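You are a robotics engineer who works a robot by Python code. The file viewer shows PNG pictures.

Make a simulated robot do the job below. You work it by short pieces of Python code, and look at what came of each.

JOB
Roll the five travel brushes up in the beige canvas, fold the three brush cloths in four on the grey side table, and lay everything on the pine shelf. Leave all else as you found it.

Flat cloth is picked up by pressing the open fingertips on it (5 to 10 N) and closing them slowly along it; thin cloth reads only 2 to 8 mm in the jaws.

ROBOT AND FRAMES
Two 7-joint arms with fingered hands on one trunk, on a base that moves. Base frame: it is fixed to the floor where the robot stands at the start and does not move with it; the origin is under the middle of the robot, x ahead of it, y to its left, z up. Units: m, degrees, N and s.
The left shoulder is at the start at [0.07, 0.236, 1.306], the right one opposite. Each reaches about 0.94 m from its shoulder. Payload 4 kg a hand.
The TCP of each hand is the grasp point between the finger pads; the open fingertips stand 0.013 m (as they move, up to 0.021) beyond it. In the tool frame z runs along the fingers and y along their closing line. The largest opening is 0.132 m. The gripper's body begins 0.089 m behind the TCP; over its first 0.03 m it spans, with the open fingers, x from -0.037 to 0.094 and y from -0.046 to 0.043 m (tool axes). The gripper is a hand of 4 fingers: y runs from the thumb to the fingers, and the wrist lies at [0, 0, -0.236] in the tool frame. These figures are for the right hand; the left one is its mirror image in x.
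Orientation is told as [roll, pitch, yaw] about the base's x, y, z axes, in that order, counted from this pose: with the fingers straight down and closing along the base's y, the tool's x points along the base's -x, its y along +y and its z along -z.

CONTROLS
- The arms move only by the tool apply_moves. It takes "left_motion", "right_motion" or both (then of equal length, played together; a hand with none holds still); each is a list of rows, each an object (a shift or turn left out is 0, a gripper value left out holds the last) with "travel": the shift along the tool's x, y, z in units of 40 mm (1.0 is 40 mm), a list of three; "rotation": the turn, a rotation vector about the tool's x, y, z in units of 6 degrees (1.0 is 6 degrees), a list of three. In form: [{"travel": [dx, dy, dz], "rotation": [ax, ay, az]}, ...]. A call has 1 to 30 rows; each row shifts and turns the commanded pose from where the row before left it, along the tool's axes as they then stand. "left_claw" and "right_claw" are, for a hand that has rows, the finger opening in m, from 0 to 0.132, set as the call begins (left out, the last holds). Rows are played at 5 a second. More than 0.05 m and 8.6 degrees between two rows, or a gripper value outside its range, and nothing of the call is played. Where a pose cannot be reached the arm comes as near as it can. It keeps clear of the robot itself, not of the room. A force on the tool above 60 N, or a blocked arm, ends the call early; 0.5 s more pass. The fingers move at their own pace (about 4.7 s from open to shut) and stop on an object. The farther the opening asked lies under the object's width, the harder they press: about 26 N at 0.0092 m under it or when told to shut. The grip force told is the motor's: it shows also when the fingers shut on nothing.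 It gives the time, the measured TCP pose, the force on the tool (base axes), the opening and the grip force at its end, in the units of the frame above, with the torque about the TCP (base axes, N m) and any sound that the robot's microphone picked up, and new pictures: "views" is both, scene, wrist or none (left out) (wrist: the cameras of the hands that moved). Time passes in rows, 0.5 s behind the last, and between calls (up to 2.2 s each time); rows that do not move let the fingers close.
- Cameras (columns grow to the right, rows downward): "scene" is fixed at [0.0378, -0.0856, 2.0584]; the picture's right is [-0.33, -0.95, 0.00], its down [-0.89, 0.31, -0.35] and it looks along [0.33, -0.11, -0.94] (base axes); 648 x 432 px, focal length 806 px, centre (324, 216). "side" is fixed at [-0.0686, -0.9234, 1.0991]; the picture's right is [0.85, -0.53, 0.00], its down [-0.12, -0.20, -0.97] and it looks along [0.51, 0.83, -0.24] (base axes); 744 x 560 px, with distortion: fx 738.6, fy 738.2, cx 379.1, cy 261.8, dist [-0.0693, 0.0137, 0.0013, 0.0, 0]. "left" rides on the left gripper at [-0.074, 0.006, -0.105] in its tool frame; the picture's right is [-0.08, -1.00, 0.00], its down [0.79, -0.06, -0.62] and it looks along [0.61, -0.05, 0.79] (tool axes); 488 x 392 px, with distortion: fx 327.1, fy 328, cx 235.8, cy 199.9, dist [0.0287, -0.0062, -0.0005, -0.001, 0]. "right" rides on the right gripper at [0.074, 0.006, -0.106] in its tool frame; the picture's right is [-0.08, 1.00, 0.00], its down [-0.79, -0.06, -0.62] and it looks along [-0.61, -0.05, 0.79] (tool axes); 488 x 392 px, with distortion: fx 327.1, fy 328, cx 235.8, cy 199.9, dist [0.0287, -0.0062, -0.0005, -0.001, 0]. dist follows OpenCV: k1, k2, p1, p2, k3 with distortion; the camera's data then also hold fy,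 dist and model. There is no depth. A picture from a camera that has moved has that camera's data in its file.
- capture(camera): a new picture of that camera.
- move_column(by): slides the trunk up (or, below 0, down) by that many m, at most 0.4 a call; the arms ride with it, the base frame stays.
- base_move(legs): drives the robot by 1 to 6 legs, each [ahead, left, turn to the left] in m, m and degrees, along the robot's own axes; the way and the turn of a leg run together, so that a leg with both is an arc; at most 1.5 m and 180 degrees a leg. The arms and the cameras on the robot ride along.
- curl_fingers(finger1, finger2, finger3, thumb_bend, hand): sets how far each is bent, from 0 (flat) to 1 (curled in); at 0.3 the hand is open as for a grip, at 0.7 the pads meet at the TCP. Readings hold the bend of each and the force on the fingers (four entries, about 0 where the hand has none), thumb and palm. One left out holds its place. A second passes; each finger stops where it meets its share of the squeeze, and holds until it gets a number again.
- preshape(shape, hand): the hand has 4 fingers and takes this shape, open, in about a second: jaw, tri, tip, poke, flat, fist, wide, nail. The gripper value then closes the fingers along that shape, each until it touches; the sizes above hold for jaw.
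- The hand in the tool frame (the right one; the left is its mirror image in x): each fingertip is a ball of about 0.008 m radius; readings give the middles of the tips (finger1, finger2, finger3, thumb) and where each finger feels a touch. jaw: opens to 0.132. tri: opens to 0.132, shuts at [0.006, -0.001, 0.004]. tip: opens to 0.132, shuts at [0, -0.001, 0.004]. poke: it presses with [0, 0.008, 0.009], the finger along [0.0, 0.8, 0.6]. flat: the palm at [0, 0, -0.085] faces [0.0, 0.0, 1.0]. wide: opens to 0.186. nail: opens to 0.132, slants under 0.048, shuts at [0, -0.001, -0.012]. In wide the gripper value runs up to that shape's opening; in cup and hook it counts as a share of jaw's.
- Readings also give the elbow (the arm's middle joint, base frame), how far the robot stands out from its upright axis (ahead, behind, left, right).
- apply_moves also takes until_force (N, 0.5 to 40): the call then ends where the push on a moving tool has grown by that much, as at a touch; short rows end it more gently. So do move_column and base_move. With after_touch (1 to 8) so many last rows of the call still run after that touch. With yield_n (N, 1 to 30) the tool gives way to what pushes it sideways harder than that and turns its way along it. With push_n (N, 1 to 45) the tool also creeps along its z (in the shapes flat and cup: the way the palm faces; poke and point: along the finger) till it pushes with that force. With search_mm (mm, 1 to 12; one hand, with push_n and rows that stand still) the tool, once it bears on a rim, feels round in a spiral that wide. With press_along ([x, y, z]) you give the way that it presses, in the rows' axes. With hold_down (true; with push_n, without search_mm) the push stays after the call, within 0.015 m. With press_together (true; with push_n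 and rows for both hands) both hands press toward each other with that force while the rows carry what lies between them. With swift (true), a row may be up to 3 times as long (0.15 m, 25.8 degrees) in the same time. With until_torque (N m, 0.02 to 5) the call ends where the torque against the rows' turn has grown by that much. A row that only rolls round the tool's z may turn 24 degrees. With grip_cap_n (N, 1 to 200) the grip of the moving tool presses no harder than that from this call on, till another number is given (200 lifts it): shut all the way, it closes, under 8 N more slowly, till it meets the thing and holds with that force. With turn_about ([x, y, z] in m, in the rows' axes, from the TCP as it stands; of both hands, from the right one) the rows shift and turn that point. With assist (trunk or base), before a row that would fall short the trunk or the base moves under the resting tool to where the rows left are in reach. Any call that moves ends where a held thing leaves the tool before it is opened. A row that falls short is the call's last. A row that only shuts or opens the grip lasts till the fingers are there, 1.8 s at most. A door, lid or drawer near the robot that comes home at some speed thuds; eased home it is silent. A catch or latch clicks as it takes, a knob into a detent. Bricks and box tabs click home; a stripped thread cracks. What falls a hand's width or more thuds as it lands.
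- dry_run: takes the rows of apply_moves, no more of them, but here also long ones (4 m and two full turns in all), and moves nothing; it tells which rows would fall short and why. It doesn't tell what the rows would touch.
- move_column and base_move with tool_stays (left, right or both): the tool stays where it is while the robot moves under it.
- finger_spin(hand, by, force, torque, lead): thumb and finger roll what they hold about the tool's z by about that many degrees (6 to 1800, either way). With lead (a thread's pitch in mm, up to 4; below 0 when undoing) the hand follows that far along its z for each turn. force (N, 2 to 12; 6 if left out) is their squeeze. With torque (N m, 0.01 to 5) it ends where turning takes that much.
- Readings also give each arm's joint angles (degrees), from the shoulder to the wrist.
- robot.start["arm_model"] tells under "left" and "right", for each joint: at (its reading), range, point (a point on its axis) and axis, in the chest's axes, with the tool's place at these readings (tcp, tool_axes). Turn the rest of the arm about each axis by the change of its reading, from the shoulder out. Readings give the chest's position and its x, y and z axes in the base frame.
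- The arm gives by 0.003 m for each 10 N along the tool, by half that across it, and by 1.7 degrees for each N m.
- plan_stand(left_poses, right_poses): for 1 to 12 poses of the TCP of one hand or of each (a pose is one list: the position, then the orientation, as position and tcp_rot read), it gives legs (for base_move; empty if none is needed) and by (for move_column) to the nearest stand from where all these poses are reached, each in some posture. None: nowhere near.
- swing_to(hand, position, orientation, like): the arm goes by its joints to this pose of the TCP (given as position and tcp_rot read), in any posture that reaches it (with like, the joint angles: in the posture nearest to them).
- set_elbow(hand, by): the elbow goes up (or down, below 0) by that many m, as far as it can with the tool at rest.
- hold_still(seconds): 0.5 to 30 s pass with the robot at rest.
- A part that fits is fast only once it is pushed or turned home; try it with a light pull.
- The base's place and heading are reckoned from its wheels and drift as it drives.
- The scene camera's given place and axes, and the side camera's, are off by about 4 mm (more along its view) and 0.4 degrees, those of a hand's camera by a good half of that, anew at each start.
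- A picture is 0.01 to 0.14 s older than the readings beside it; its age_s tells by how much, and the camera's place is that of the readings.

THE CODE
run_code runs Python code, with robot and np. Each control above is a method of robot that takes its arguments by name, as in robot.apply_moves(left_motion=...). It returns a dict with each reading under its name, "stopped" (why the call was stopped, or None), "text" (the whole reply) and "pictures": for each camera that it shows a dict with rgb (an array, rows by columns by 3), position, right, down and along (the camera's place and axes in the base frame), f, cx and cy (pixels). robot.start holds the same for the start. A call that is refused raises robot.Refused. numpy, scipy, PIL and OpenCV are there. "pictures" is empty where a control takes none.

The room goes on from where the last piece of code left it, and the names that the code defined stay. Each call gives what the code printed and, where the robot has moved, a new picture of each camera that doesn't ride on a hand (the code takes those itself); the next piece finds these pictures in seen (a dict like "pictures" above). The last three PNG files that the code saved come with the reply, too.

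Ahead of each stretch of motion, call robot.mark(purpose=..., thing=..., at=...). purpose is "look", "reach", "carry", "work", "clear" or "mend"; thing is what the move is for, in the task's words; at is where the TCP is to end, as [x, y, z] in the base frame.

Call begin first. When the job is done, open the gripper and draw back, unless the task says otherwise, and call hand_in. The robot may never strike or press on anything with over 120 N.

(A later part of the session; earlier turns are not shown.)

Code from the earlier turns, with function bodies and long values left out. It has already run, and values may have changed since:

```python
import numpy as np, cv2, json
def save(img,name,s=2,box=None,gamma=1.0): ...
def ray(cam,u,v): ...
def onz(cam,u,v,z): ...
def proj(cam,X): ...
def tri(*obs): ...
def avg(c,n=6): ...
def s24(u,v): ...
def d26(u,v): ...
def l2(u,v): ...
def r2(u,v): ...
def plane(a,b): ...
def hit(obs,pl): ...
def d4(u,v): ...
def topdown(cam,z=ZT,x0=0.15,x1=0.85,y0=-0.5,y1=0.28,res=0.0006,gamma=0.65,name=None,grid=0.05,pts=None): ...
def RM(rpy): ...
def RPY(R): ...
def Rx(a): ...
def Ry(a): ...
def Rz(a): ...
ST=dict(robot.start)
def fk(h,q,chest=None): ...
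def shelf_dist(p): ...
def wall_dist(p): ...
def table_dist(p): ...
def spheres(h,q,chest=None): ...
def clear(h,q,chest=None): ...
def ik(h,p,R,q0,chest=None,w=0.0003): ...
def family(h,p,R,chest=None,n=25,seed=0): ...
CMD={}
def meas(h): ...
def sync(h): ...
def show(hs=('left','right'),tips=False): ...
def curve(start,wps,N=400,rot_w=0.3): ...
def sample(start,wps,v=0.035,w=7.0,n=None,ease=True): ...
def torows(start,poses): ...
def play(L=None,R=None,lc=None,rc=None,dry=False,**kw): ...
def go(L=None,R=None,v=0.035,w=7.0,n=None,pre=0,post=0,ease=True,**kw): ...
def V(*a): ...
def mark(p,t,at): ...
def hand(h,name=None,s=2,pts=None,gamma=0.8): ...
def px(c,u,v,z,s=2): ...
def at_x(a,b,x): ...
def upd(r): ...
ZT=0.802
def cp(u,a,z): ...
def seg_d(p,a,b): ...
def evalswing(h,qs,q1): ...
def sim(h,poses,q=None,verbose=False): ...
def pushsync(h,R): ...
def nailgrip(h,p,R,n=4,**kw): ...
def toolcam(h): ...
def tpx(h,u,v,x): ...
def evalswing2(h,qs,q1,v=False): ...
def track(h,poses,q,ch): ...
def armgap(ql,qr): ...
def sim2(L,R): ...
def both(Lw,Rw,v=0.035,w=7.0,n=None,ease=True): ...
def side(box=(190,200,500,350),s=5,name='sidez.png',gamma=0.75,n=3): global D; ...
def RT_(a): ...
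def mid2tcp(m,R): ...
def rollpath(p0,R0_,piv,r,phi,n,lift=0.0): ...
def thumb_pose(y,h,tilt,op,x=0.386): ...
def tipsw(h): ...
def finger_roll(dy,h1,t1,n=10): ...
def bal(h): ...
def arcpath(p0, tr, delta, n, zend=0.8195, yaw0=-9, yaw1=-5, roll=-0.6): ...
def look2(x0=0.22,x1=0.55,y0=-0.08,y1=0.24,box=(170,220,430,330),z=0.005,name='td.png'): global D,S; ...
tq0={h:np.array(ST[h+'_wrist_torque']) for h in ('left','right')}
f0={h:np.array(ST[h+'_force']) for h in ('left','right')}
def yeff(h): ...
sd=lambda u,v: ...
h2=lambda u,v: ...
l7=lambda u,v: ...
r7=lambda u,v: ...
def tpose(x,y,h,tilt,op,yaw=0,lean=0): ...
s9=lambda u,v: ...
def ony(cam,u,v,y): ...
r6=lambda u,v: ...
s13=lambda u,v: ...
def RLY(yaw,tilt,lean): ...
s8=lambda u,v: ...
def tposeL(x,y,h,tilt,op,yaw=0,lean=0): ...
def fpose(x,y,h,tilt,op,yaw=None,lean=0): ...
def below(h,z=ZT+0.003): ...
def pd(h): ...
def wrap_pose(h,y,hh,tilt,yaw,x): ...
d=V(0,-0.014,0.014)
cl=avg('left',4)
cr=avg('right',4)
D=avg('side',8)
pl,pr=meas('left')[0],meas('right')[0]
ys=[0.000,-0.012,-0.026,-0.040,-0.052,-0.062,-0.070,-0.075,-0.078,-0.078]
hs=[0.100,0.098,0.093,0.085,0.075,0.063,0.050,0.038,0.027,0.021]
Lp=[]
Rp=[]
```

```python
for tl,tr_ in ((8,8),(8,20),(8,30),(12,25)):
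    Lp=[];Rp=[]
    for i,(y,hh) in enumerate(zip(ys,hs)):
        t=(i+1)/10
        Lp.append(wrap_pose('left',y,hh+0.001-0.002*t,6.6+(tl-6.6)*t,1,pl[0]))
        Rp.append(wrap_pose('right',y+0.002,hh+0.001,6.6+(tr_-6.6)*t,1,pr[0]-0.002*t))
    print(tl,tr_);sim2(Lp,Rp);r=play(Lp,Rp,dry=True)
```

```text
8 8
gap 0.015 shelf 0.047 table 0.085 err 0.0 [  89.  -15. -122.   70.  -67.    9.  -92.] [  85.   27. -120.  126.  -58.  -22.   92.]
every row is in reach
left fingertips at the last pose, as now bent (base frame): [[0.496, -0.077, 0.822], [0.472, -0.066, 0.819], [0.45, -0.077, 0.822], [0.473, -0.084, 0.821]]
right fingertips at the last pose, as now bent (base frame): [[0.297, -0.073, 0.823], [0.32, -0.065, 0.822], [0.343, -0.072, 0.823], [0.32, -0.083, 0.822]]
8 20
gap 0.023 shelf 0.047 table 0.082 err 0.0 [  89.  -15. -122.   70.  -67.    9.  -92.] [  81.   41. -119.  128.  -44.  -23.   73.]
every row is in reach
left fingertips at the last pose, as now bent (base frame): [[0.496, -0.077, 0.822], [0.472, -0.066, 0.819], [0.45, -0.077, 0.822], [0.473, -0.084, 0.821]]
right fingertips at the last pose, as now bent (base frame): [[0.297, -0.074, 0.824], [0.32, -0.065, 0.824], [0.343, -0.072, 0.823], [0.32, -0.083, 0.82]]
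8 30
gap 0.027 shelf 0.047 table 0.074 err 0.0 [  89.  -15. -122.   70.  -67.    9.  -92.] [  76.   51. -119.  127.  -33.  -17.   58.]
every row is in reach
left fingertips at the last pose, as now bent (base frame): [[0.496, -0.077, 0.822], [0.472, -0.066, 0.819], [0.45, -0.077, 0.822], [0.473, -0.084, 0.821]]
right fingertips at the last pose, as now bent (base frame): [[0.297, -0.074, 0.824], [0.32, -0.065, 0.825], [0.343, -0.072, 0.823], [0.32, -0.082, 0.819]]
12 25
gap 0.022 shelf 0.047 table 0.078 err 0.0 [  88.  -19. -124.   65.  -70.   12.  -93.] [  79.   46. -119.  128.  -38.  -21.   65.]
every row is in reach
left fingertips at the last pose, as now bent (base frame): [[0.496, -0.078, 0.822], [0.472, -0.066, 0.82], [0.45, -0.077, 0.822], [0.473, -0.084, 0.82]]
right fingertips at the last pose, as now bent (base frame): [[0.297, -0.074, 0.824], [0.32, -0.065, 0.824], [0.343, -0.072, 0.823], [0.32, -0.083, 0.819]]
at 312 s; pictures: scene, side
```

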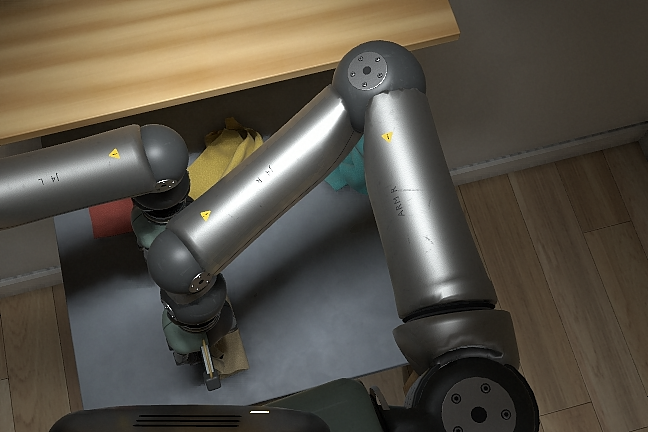

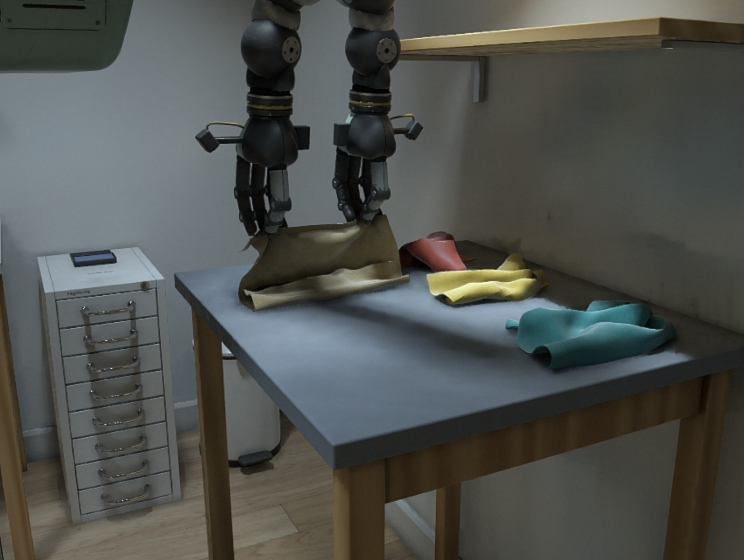

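```python
Lp=[];Rp=[]
for i,(y,hh) in enumerate(zip(ys,hs)):
    t=(i+1)/10
    Lp.append(wrap_pose('left',y,hh+0.001-0.002*t,6.6+3.4*t,1,pl[0]))
    Rp.append(wrap_pose('right',y+0.002,hh+0.001,6.6+23.4*t,1,pr[0]-0.002*t))
mark('work','wrap the canvas over the brushes',Lp[-1][0])
r=play(Lp[:8],Rp[:8])
show();print(pd('left'),pd('right'),tipsw('left'),tipsw('right'))
cl=hand('left',gamma=0.6);cr=hand('right',gamma=0.7);side(gamma=0.6)
```

```text
t 314.5 stopped None chest z 1.3063
left [0.473, -0.075, 0.8421] [9.3, 0.0, 0.8] F [-1.7, 0.7, -0.6] open 0.0 grip 9.3 ff [0.0, 0.0, 0.0, 0.0, 0.0, 0.0] q [89.7, -15.6, -121.9, 70.6, -68.9, 9.4, -91.7] cmd-meas [-0.3  0.4  1.4] {'shelf': 0.053, 'wall': 0.226, 'table': 0.103}
right [0.3205, -0.0728, 0.8437] [25.4, 0.0, 0.9] F [1.0, 0.3, -0.1] open 0.0 grip 9.4 ff [0.1, 0.0, 0.0, 0.0, 0.0, 0.0] q [77.9, 46.6, -117.7, 129.0, -38.7, -20.8, 65.8] cmd-meas [ 0.1 -0.9  1.4] {'shelf': 0.159, 'wall': 0.385, 'table': 0.094}
0.0179 0.0164 [[ 0.4967 -0.0768  0.0368]
 [ 0.4736 -0.0641  0.0345]
 [ 0.4502 -0.0762  0.0368]
 [ 0.473  -0.0824  0.0362]] [[ 0.2981 -0.0713  0.0391]
 [ 0.3203 -0.0635  0.0397]
 [ 0.3432 -0.0698  0.0394]
 [ 0.3214 -0.0797  0.0357]]
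at 315 s; pictures: scene, side, left.png, right.png, sidez.png
```

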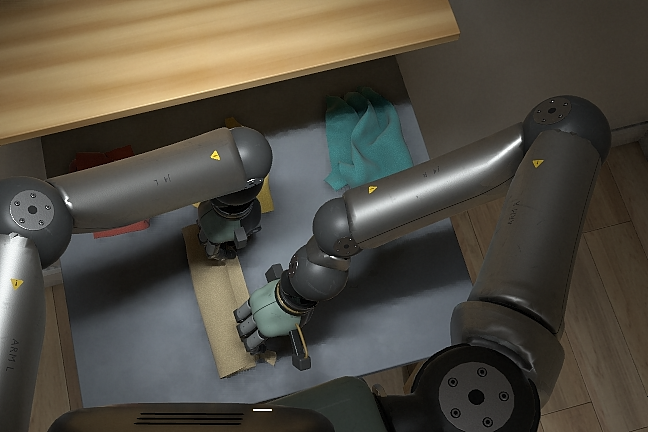

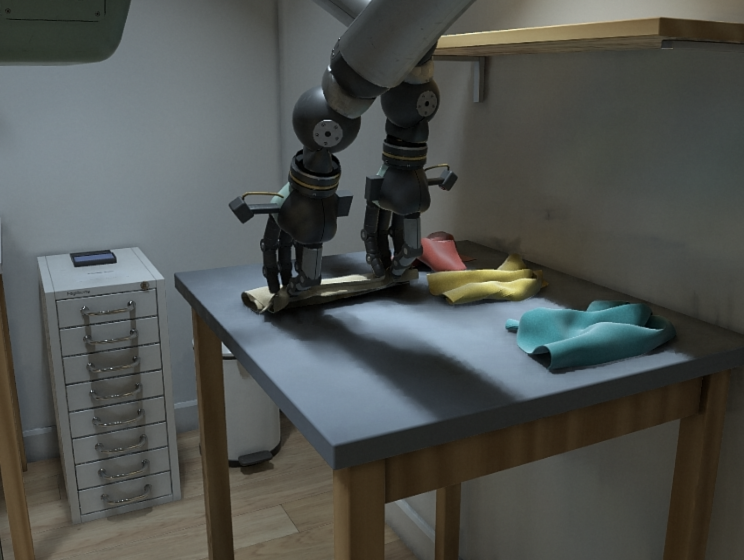

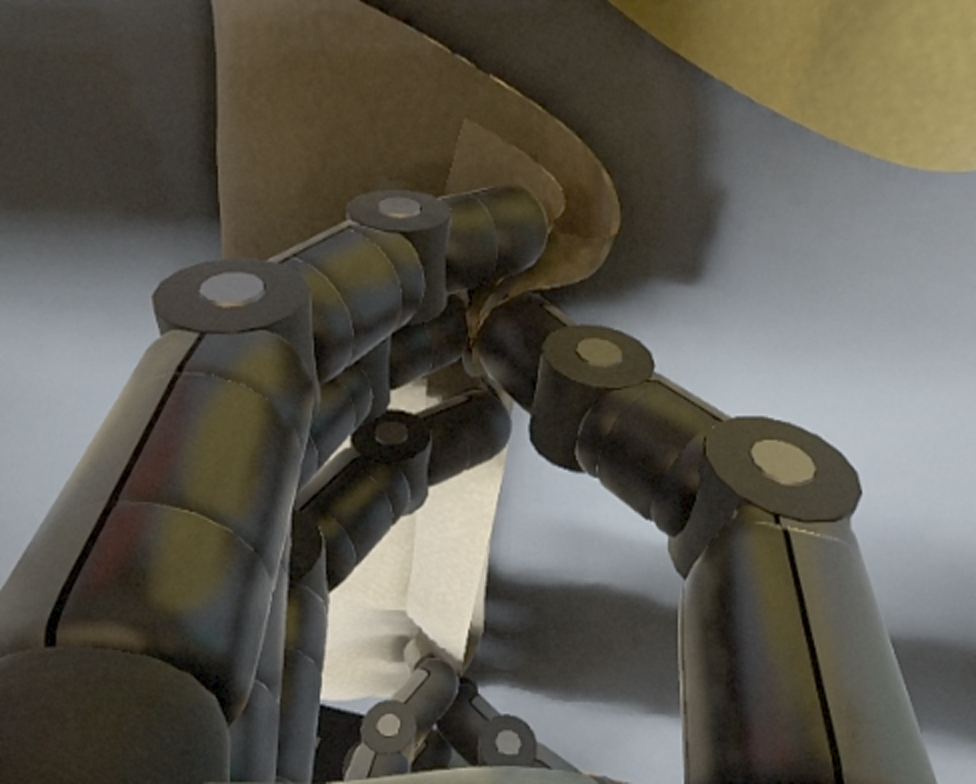

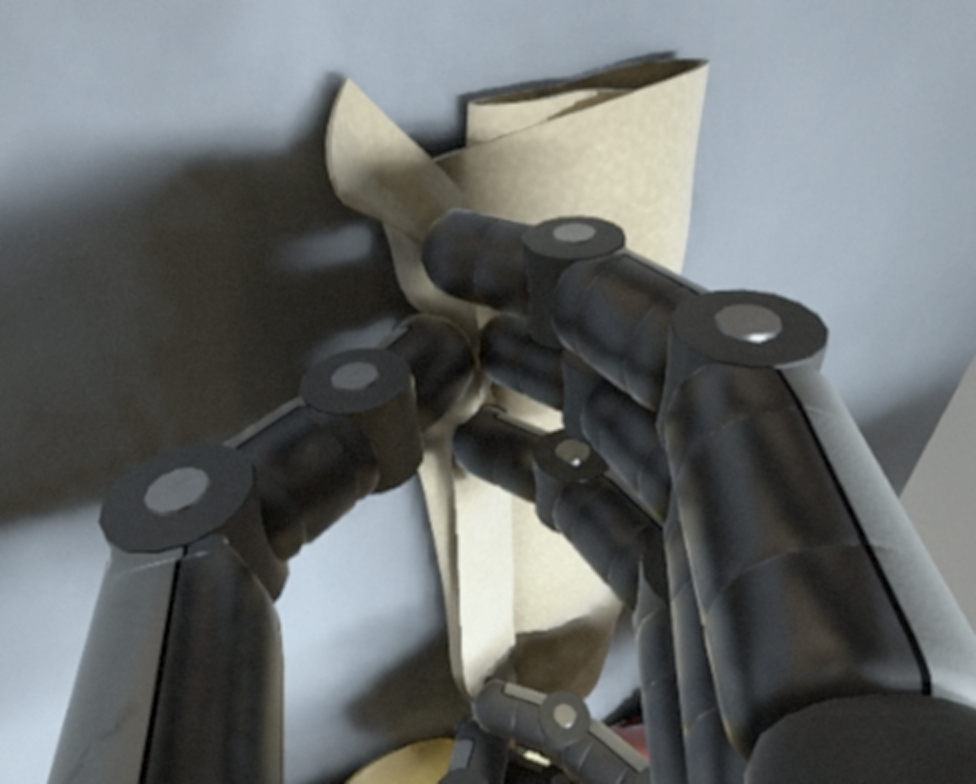

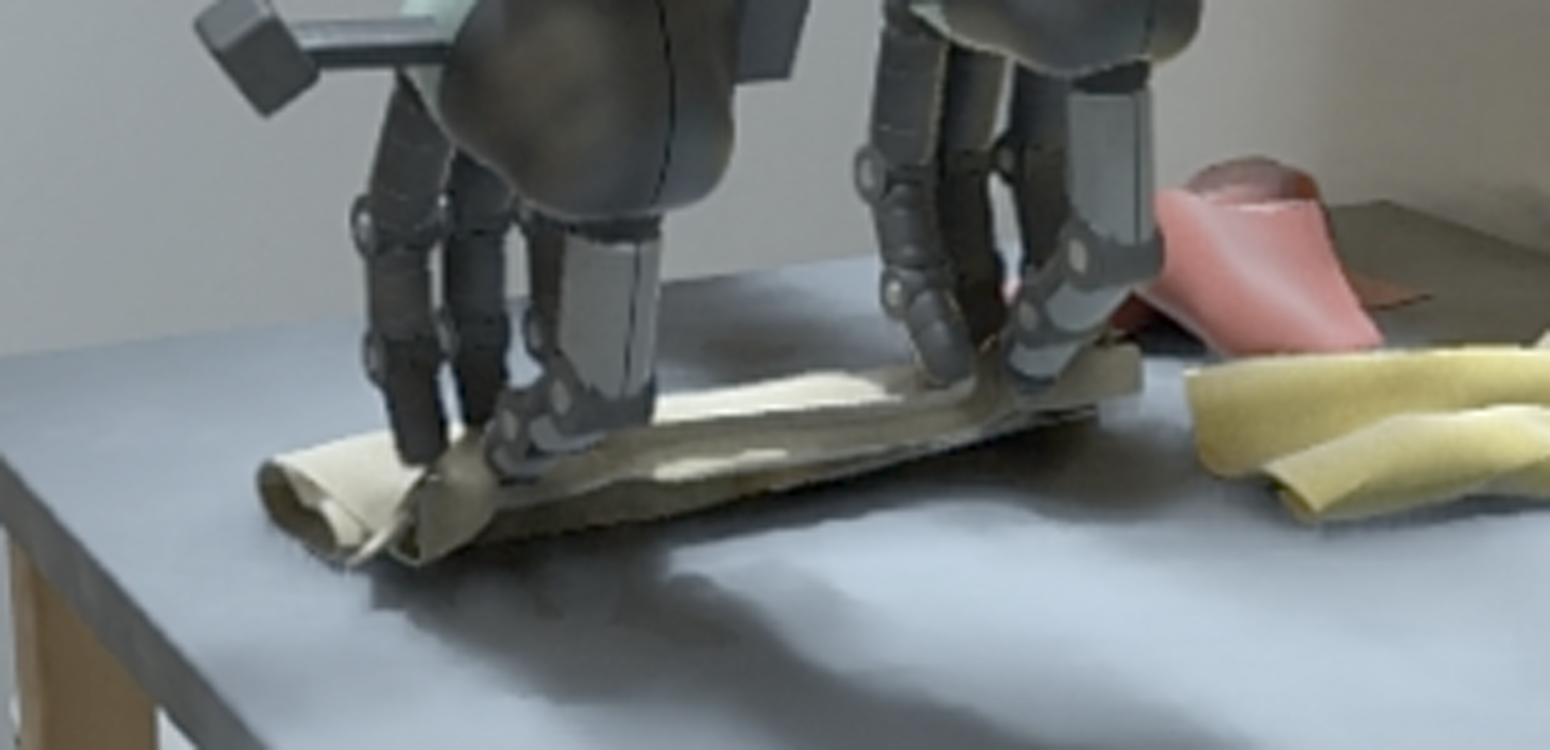

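```python
for n_,uv in dict(back=(468,105),front=(708,62),front2=(688,255),front3=(615,630),flapc=(632,92)).items(): print('R',n_,px(cr,*uv,ZT+0.012))
for n_,uv in dict(f0=(213,5),f1=(222,250)).items(): print('L',n_,px(cl,*uv,ZT+0.012))
S=avg('scene',4);topdown(S,ZT+0.012,0.24,0.58,-0.16,0.08,0.0003,name='top.png',grid=0.02)
```

```text
R back [ 0.2797 -0.057   0.814 ]
R front [0.2805 0.0033 0.814 ]
R front2 [0.3283 0.0062 0.814 ]
R front3 [ 0.4992 -0.0034  0.814 ]
R flapc [ 0.2835 -0.0172  0.814 ]
L f0 [ 0.5235 -0.0167  0.814 ]
L f1 [ 0.4733 -0.0107  0.814 ]
at 315 s; pictures: top.png
```

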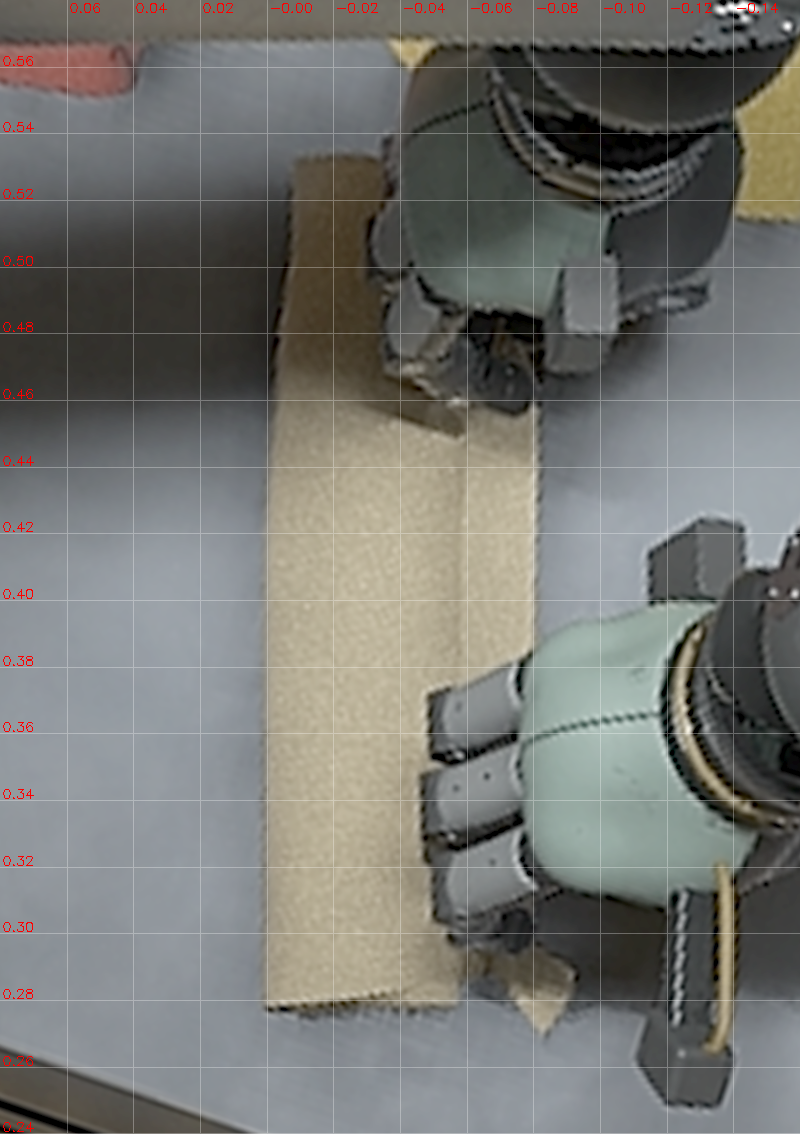

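```python
Lp=[wrap_pose('left',-0.079,0.027,9.5,1,0.473),wrap_pose('left',-0.081,0.018,10,1,0.473),wrap_pose('left',-0.081,0.015,10,1,0.473)]
Rp=[wrap_pose('right',-0.077,0.029,28,1,0.3205),wrap_pose('right',-0.079,0.021,30,1,0.3205),wrap_pose('right',-0.079,0.019,30,1,0.3205)]
r=play(Lp,Rp)
mark('clear','canvas tail',(0.46,-0.07,0.87))
pl,RL=CMD['left'];pr,RR_=CMD['right']
Lp=[(pl+V(0,-0.002,0.0005)*(i+1),RL) for i in range(4)];Rp=[(pr+V(0,-0.002,0.0015)*(i+1),RR_) for i in range(4)]
pl2=Lp[-1][0];pr2=Rp[-1][0]
Lp+=sample(Lp[-1],[(pl2+V(0,0.002,0.03),RLY(1,6,0)),(V(0.465,-0.07,0.875),RLY(0,0,0))],n=6)
Rp+=sample(Rp[-1],[(pr2+V(0,-0.004,0.03),RLY(1,27,0)),(V(0.32,-0.13,0.885),RLY(0,20,0))],n=6)
sim2(Lp,Rp)
r=play(Lp,Rp,lc=0.024,rc=0.024)
show()
cl=hand('left',gamma=0.6);cr=hand('right',gamma=0.7);side(gamma=0.6)
```

```text
gap 0.06 shelf 0.048 table 0.073 err 0.0 [  93.   -4. -116.   86.  -63.    5.  -90.] [  87.   53. -117.  136.  -50.  -17.   72.]
t 318.1 stopped None chest z 1.305
left [0.4654, -0.07, 0.8747] [-0.1, 0.0, 0.1] F [-0.7, 0.5, -0.7] open 0.0246 grip 0.1 ff [0.0, 0.0, 0.0, 0.0, 0.0, 0.0] q [93.2, -3.8, -116.0, 86.2, -63.9, 4.6, -89.5] cmd-meas [-0.4 -0.   0.3] {'shelf': 0.058, 'wall': 0.235, 'table': 0.136}
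right [0.3195, -0.1298, 0.883] [20.1, 0.2, 0.1] F [-0.1, 0.3, -0.1] open 0.024 grip 0.0 ff [0.0, 0.0, 0.0, 0.1, 0.1, 0.0] q [86.7, 54.1, -117.8, 136.1, -48.7, -17.4, 71.1] cmd-meas [ 0.5 -0.2  2. ] {'shelf': 0.164, 'wall': 0.396, 'table': 0.137}
at 318 s; pictures: scene, side, left.png, right.png, sidez.png
```

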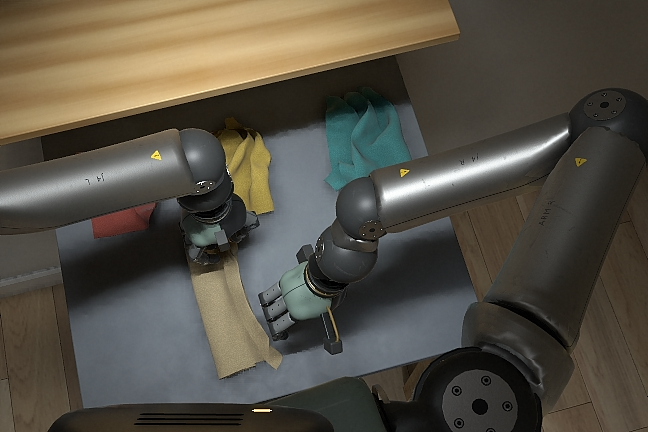

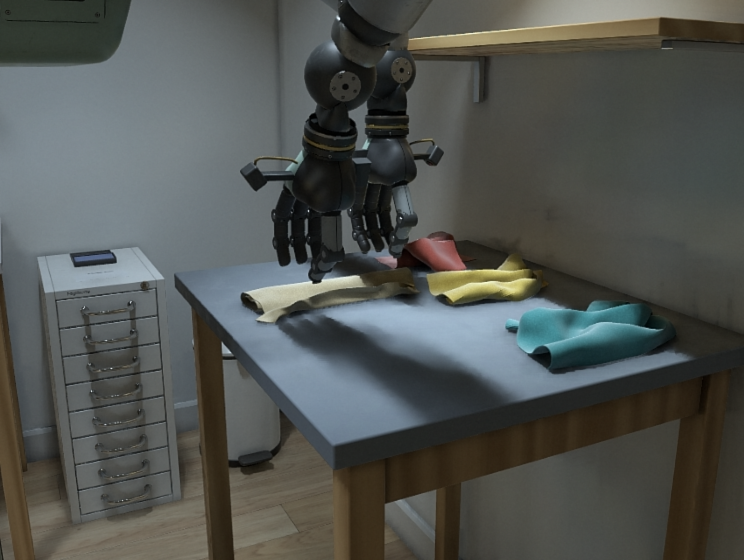

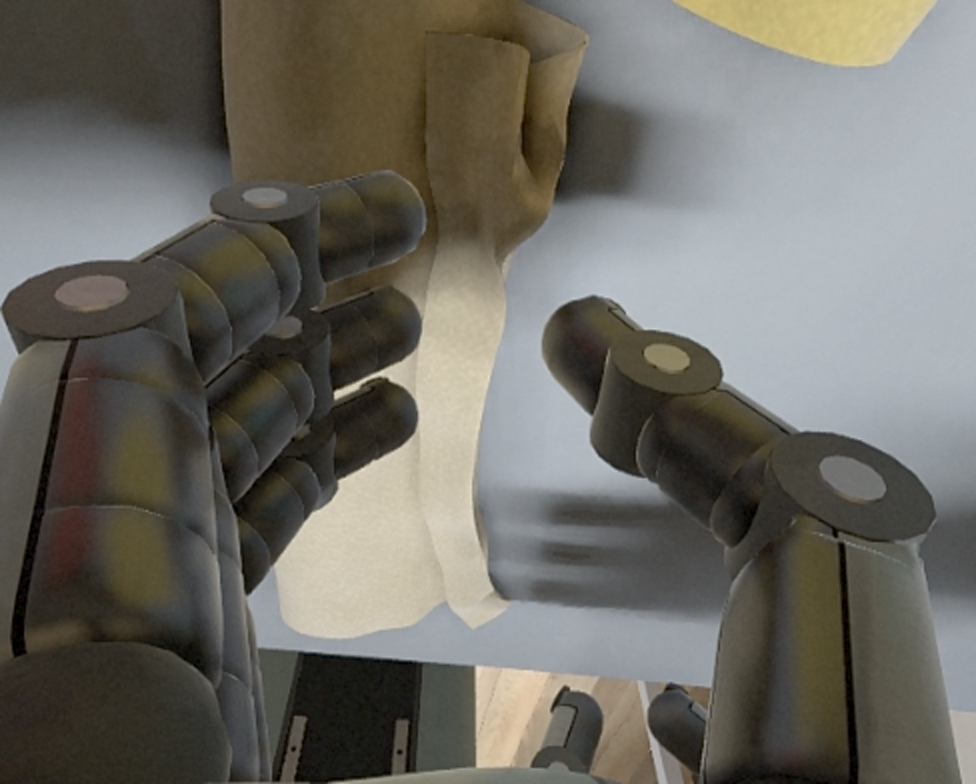

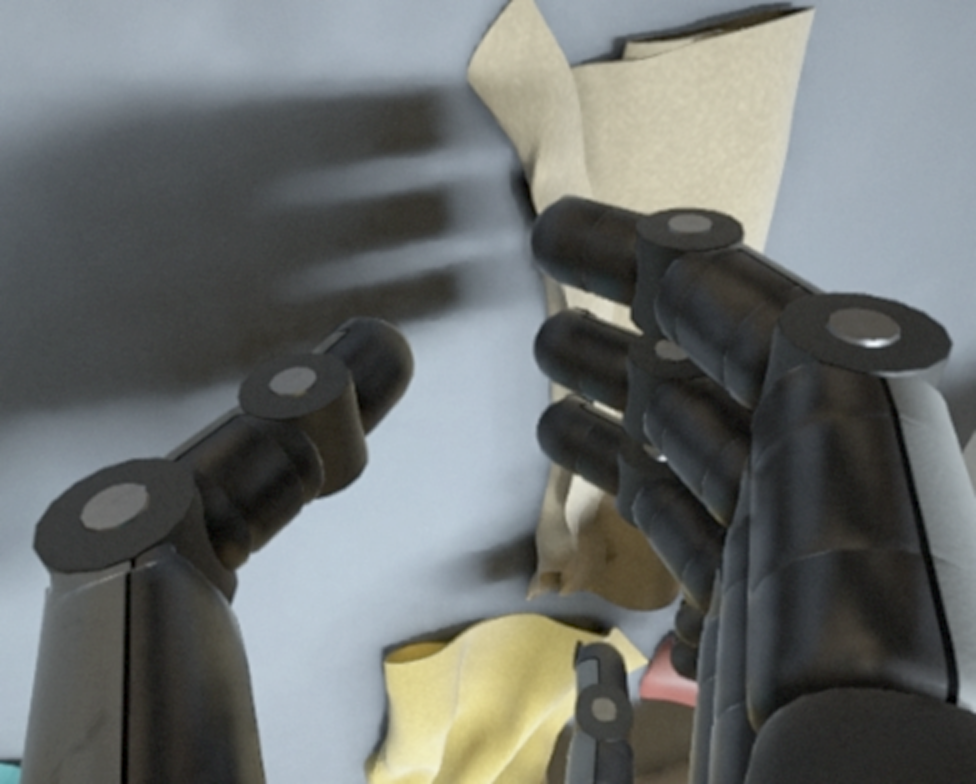

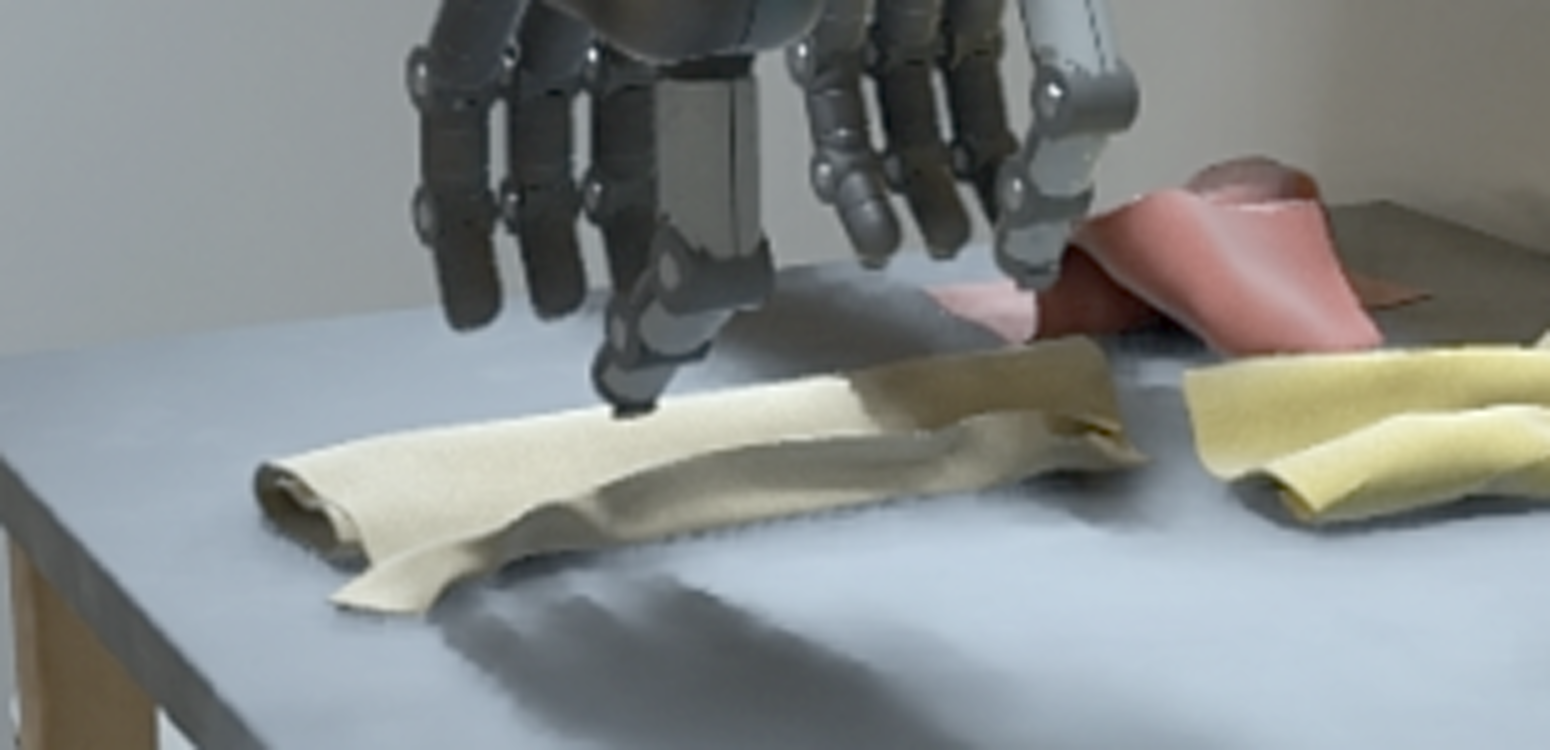

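```python
CY=-1;c1=Rz(CY)@V(1,0,0);c2=Rz(CY)@V(0,1,0)
Lp=sample(CMD['left'],[(V(0.43,-0.035,0.866),RLY(-1,0,0)),(V(0.39,-0.008,0.848),RLY(-1,0,0))],n=9)
Rp=sample(CMD['right'],[(V(0.34,-0.22,0.93),RLY(0,12,0)),(V(0.38,-0.30,0.95),RLY(0,5,0))],n=9)
sim2(Lp,Rp)
mark('reach','canvas roll',(0.39,-0.02,0.818))
r=play(Lp+[Lp[-1]],Rp+[Rp[-1]],lc=0.046)
show();print(tipsw('left'))
f0['left']=np.array(ST['left_force']);tq0['left']=np.array(ST['left_wrist_torque'])
cl2=hand('left',gamma=0.6,pts=below('left',ZT+0.015));side(gamma=0.6)
```

```text
gap 0.083 shelf 0.059 table 0.108 err 0.0 [  91.    6. -119.  106.  -61.   -7.  -83.] [ 105.   68. -117.  130.  -73.   -2.   60.]
t 320.3 stopped None chest z 1.3045
left [0.3899, -0.0069, 0.8482] [0.0, 0.0, -0.9] F [-0.5, 0.3, -0.5] open 0.0456 grip 0.1 ff [0.1, 0.0, 0.1, 0.0, 0.1, 0.0] q [91.0, 5.5, -118.3, 106.4, -62.4, -6.9, -81.8] cmd-meas [ 0.1 -1.1 -0.2] {'shelf': 0.125, 'wall': 0.315, 'table': 0.11}
right [0.3793, -0.3002, 0.9452] [5.4, 0.0, 0.0] F [0.0, 0.3, 0.0] open 0.024 grip 0.1 ff [0.0, 0.0, 0.0, 0.0, 0.0, 0.0] q [106.0, 69.1, -118.8, 130.6, -71.1, -2.0, 59.2] cmd-meas [0.7 0.2 4.8] {'shelf': 0.122, 'wall': 0.351, 'table': 0.207}
[[ 0.4135  0.0239  0.0412]
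 [ 0.3902  0.0241  0.0403]
 [ 0.3671  0.0243  0.0403]
 [ 0.3891 -0.0384  0.0432]]
at 320 s; pictures: scene, side, left.png, sidez.png
```

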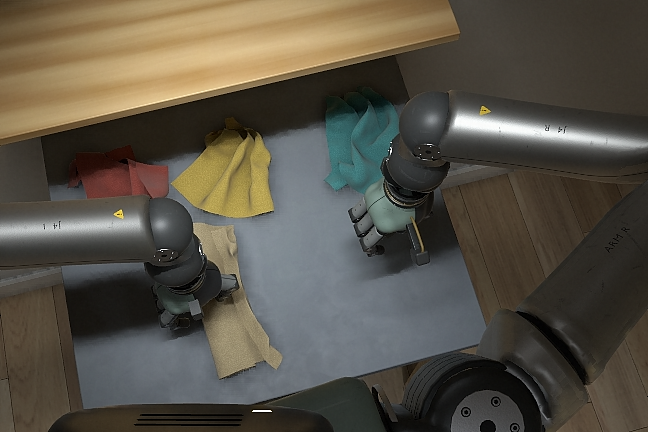

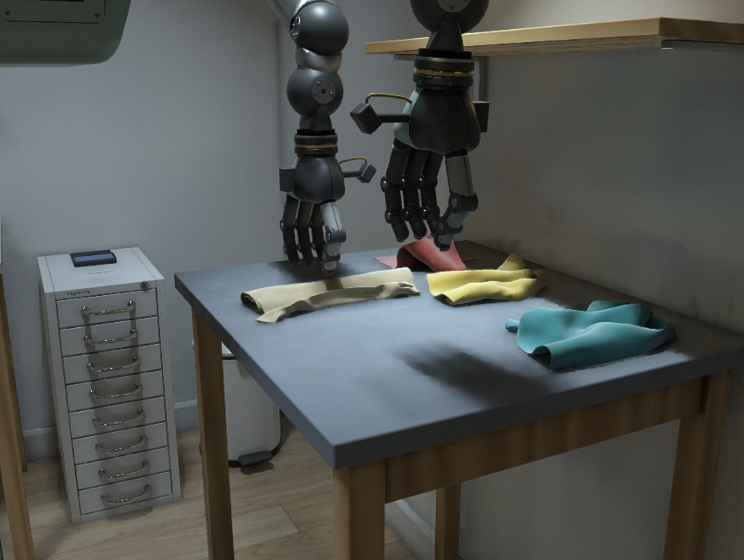

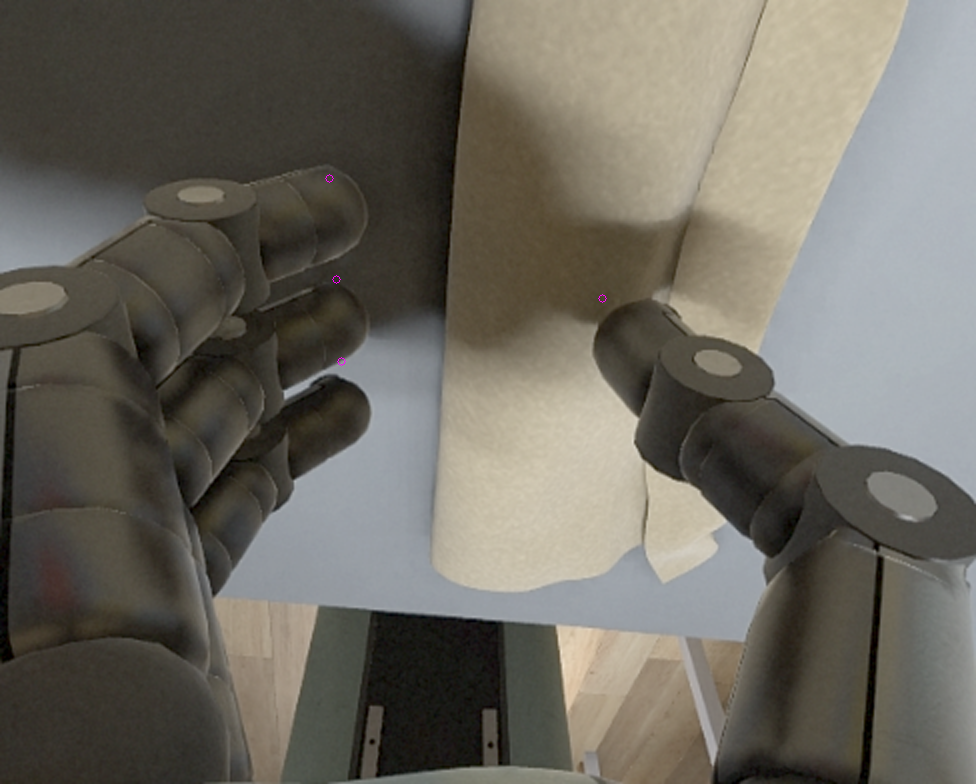

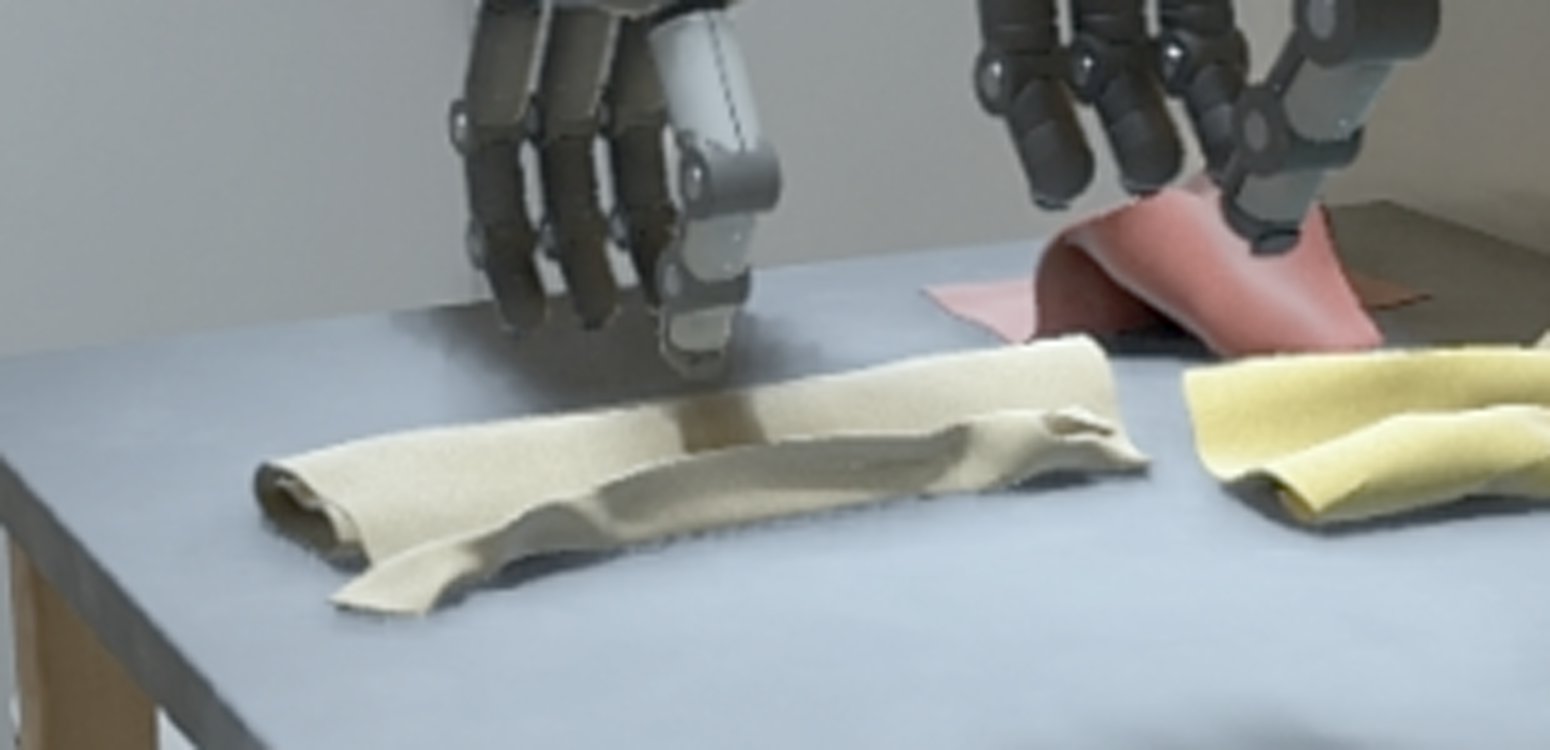

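```python
def lineplane(c,p1,p2):
    o,d1=ray(c,*h2(*p1));_,d2=ray(c,*h2(*p2));n=np.cross(d1,d2);n/=np.linalg.norm(n);return n,n@o
def line_at(x,*pl):
    A=np.array([[n[1],n[2]] for n,d in pl]);b=np.array([d-n[0]*x for n,d in pl]);s=np.linalg.lstsq(A,b,rcond=None)[0];return np.r_[x,s[0],s[1]-ZT].round(4)
print(cl['position'],cl2['position'])
for u,v in ((427,300),(420,400),(420,480)): print(px(cl,u,v,ZT+0.018))
print('edge',line_at(0.40,lineplane(cl,(423,340),(420,470)),lineplane(cl2,(700,188),(670,295))))
print('outer',line_at(0.40,lineplane(cl,(495,360),(476,470)),lineplane(cl2,(812,225),(762,345))))
for u,v in ((447,330),(452,200),(440,450)): print('front',px(cl2,u,v,ZT+0.012))
# side camera: crest height at assumed y
D=avg('side',4)
for (u,v),y in (((760,443),-0.078),((760,443),-0.065),((760,385),-0.012),((760,515),-0.065)):
    print(ony(D,190+(u+.5)/5-.5,200+(v+.5)/5-.5,y).round(4)-[0,0,ZT])
```

```text
[ 0.539  -0.0644  0.9802] [ 0.4636 -0.0027  0.9539]
[ 0.4483 -0.0593  0.82  ]
[ 0.413  -0.0585  0.82  ]
[ 0.3782 -0.0595  0.82  ]
edge [ 0.4    -0.0585  0.0034]
outer [ 0.4    -0.079   0.0179]
front [ 0.3762 -0.0021  0.814 ]
front [ 0.4094 -0.0019  0.814 ]
front [ 0.3356 -0.0017  0.814 ]
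[ 0.3951 -0.078  -0.7757]
[ 0.4022 -0.065  -0.7799]
[ 0.4315 -0.012  -0.7794]
[ 0.4019 -0.065  -0.8005]
at 320 s; pictures: none, as the robot has not moved
```

```python
R0=RLY(-0.5,0,0)
r=go(L=[(V(0.39,-0.017,0.838),R0),(V(0.39,-0.0195,0.829),R0)],n=3,ease=False)
r=play(L=[(V(0.39,-0.0195-0.0003*i,0.829-0.002*i),R0) for i in range(1,7)],until_force=3)
show(['left']);print(tipsw('left'));bal('left');print(yeff('left'))
cl=hand('left',gamma=0.6);side(gamma=0.6)
```

```text
t 323.3 stopped stopped in row 6 (left hand): the force on the tool changed by as much as was asked; the commanded pose now lies on the row's line, as far along as the tool got chest z 1.3048
left [0.3902, -0.0201, 0.8202] [-0.1, 0.1, -0.9] F [-0.3, 0.3, 0.2] open 0.0462 grip 0.2 ff [0.0, 0.0, 0.1, 0.0, 0.1, 0.0] q [87.7, 2.7, -119.9, 101.6, -60.8, -8.2, -83.5] cmd-meas [0. 0. 0.] {'shelf': 0.12, 'wall': 0.314, 'table': 0.082}
[[ 0.414   0.0104  0.0131]
 [ 0.3907  0.0109  0.0123]
 [ 0.3676  0.0113  0.0123]
 [ 0.3892 -0.0529  0.0159]]
left dF [0.2 0.  0.7] dT [-0.08  0.06  0.  ] tips z [0.0131 0.0123 0.0123 0.0159]
-0.08150374109793379
at 323 s; pictures: scene, side, left.png, sidez.png
```

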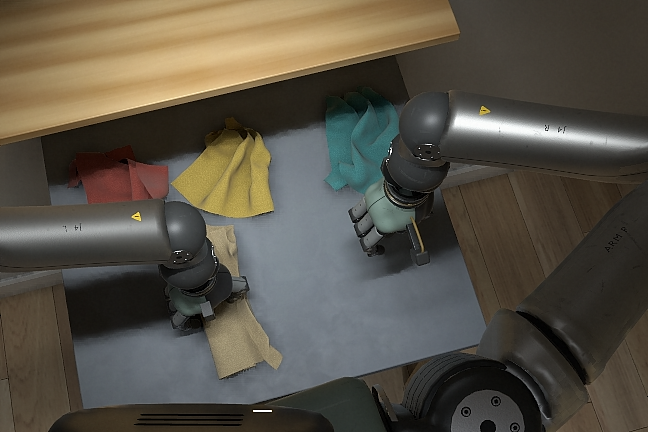

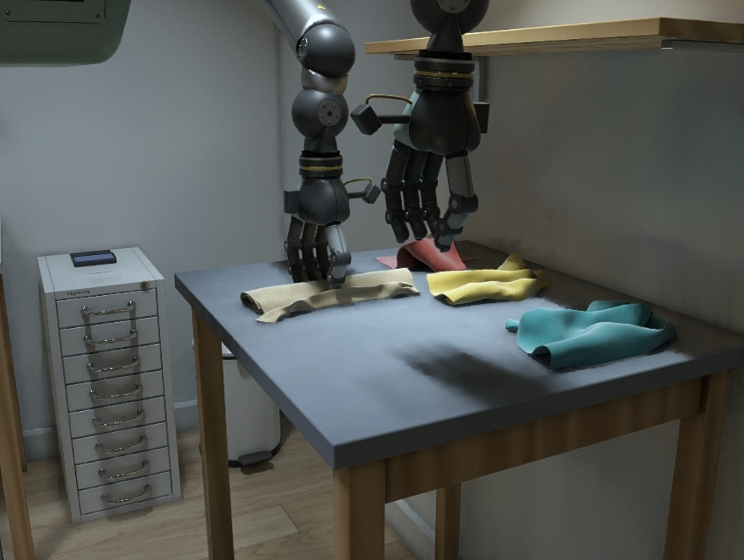

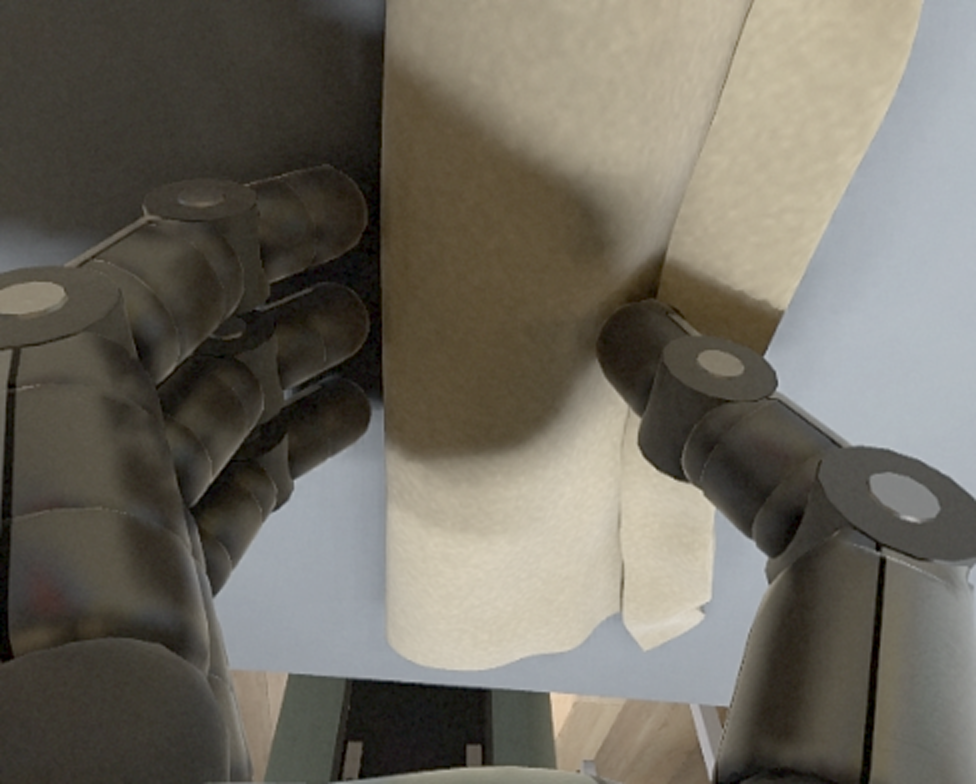

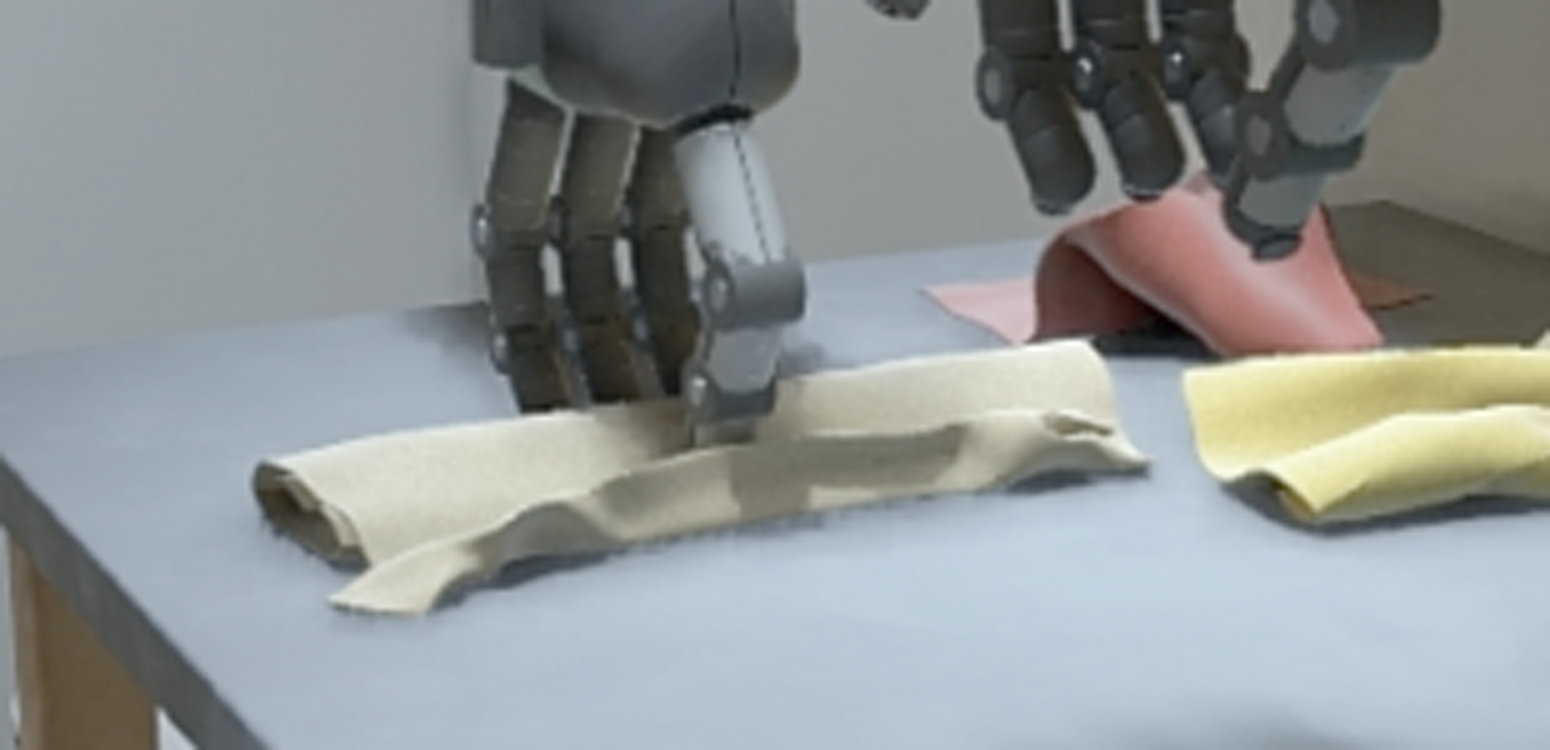

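```python
p=meas('left')[0];R0=RLY(-0.5,0.8,0)
CMD['left']=(p,meas('left')[1])
Lp=[(p+V(0,0.0005*min(i,4),-0.0006*min(i,4)),R0) for i in range(1,11)]
r=play(L=Lp,lc=0,grip_cap_n=7)
show(['left'],True);print(tipsw('left'));bal('left')
cl=hand('left',gamma=0.6);side(gamma=0.6)
```

```text
t 325.6 stopped None chest z 1.3046
left [0.3906, -0.0177, 0.8199] [-0.1, 0.0, 0.2] F [-0.6, 2.4, 8.1] open 0.0351 grip 7.4 ff [0.1, 0.0, 0.0, 0.1, 0.0, 0.0] q [87.5, 3.2, -119.9, 101.6, -60.8, -8.4, -82.8] cmd-meas [-0.4 -0.4 -2.1] {'shelf': 0.119, 'wall': 0.313, 'table': 0.081}
   tips [[-0.0227, 0.0169, 0.0053], [0.0002, 0.0186, 0.005], [0.0236, 0.0176, 0.0056], [0.0002, -0.0352, 0.0042]] bend [0.64, 0.64, 0.64, 0.54]
[[ 4.135e-01 -1.100e-03  1.250e-02]
 [ 3.907e-01  9.000e-04  1.280e-02]
 [ 3.672e-01  2.000e-04  1.220e-02]
 [ 3.899e-01 -5.290e-02  1.380e-02]]
left dF [-0.1  2.1  8.6] dT [-0.16 -0.02  0.02] tips z [0.0125 0.0128 0.0122 0.0138]
at 326 s; pictures: scene, side, left.png, sidez.png
```

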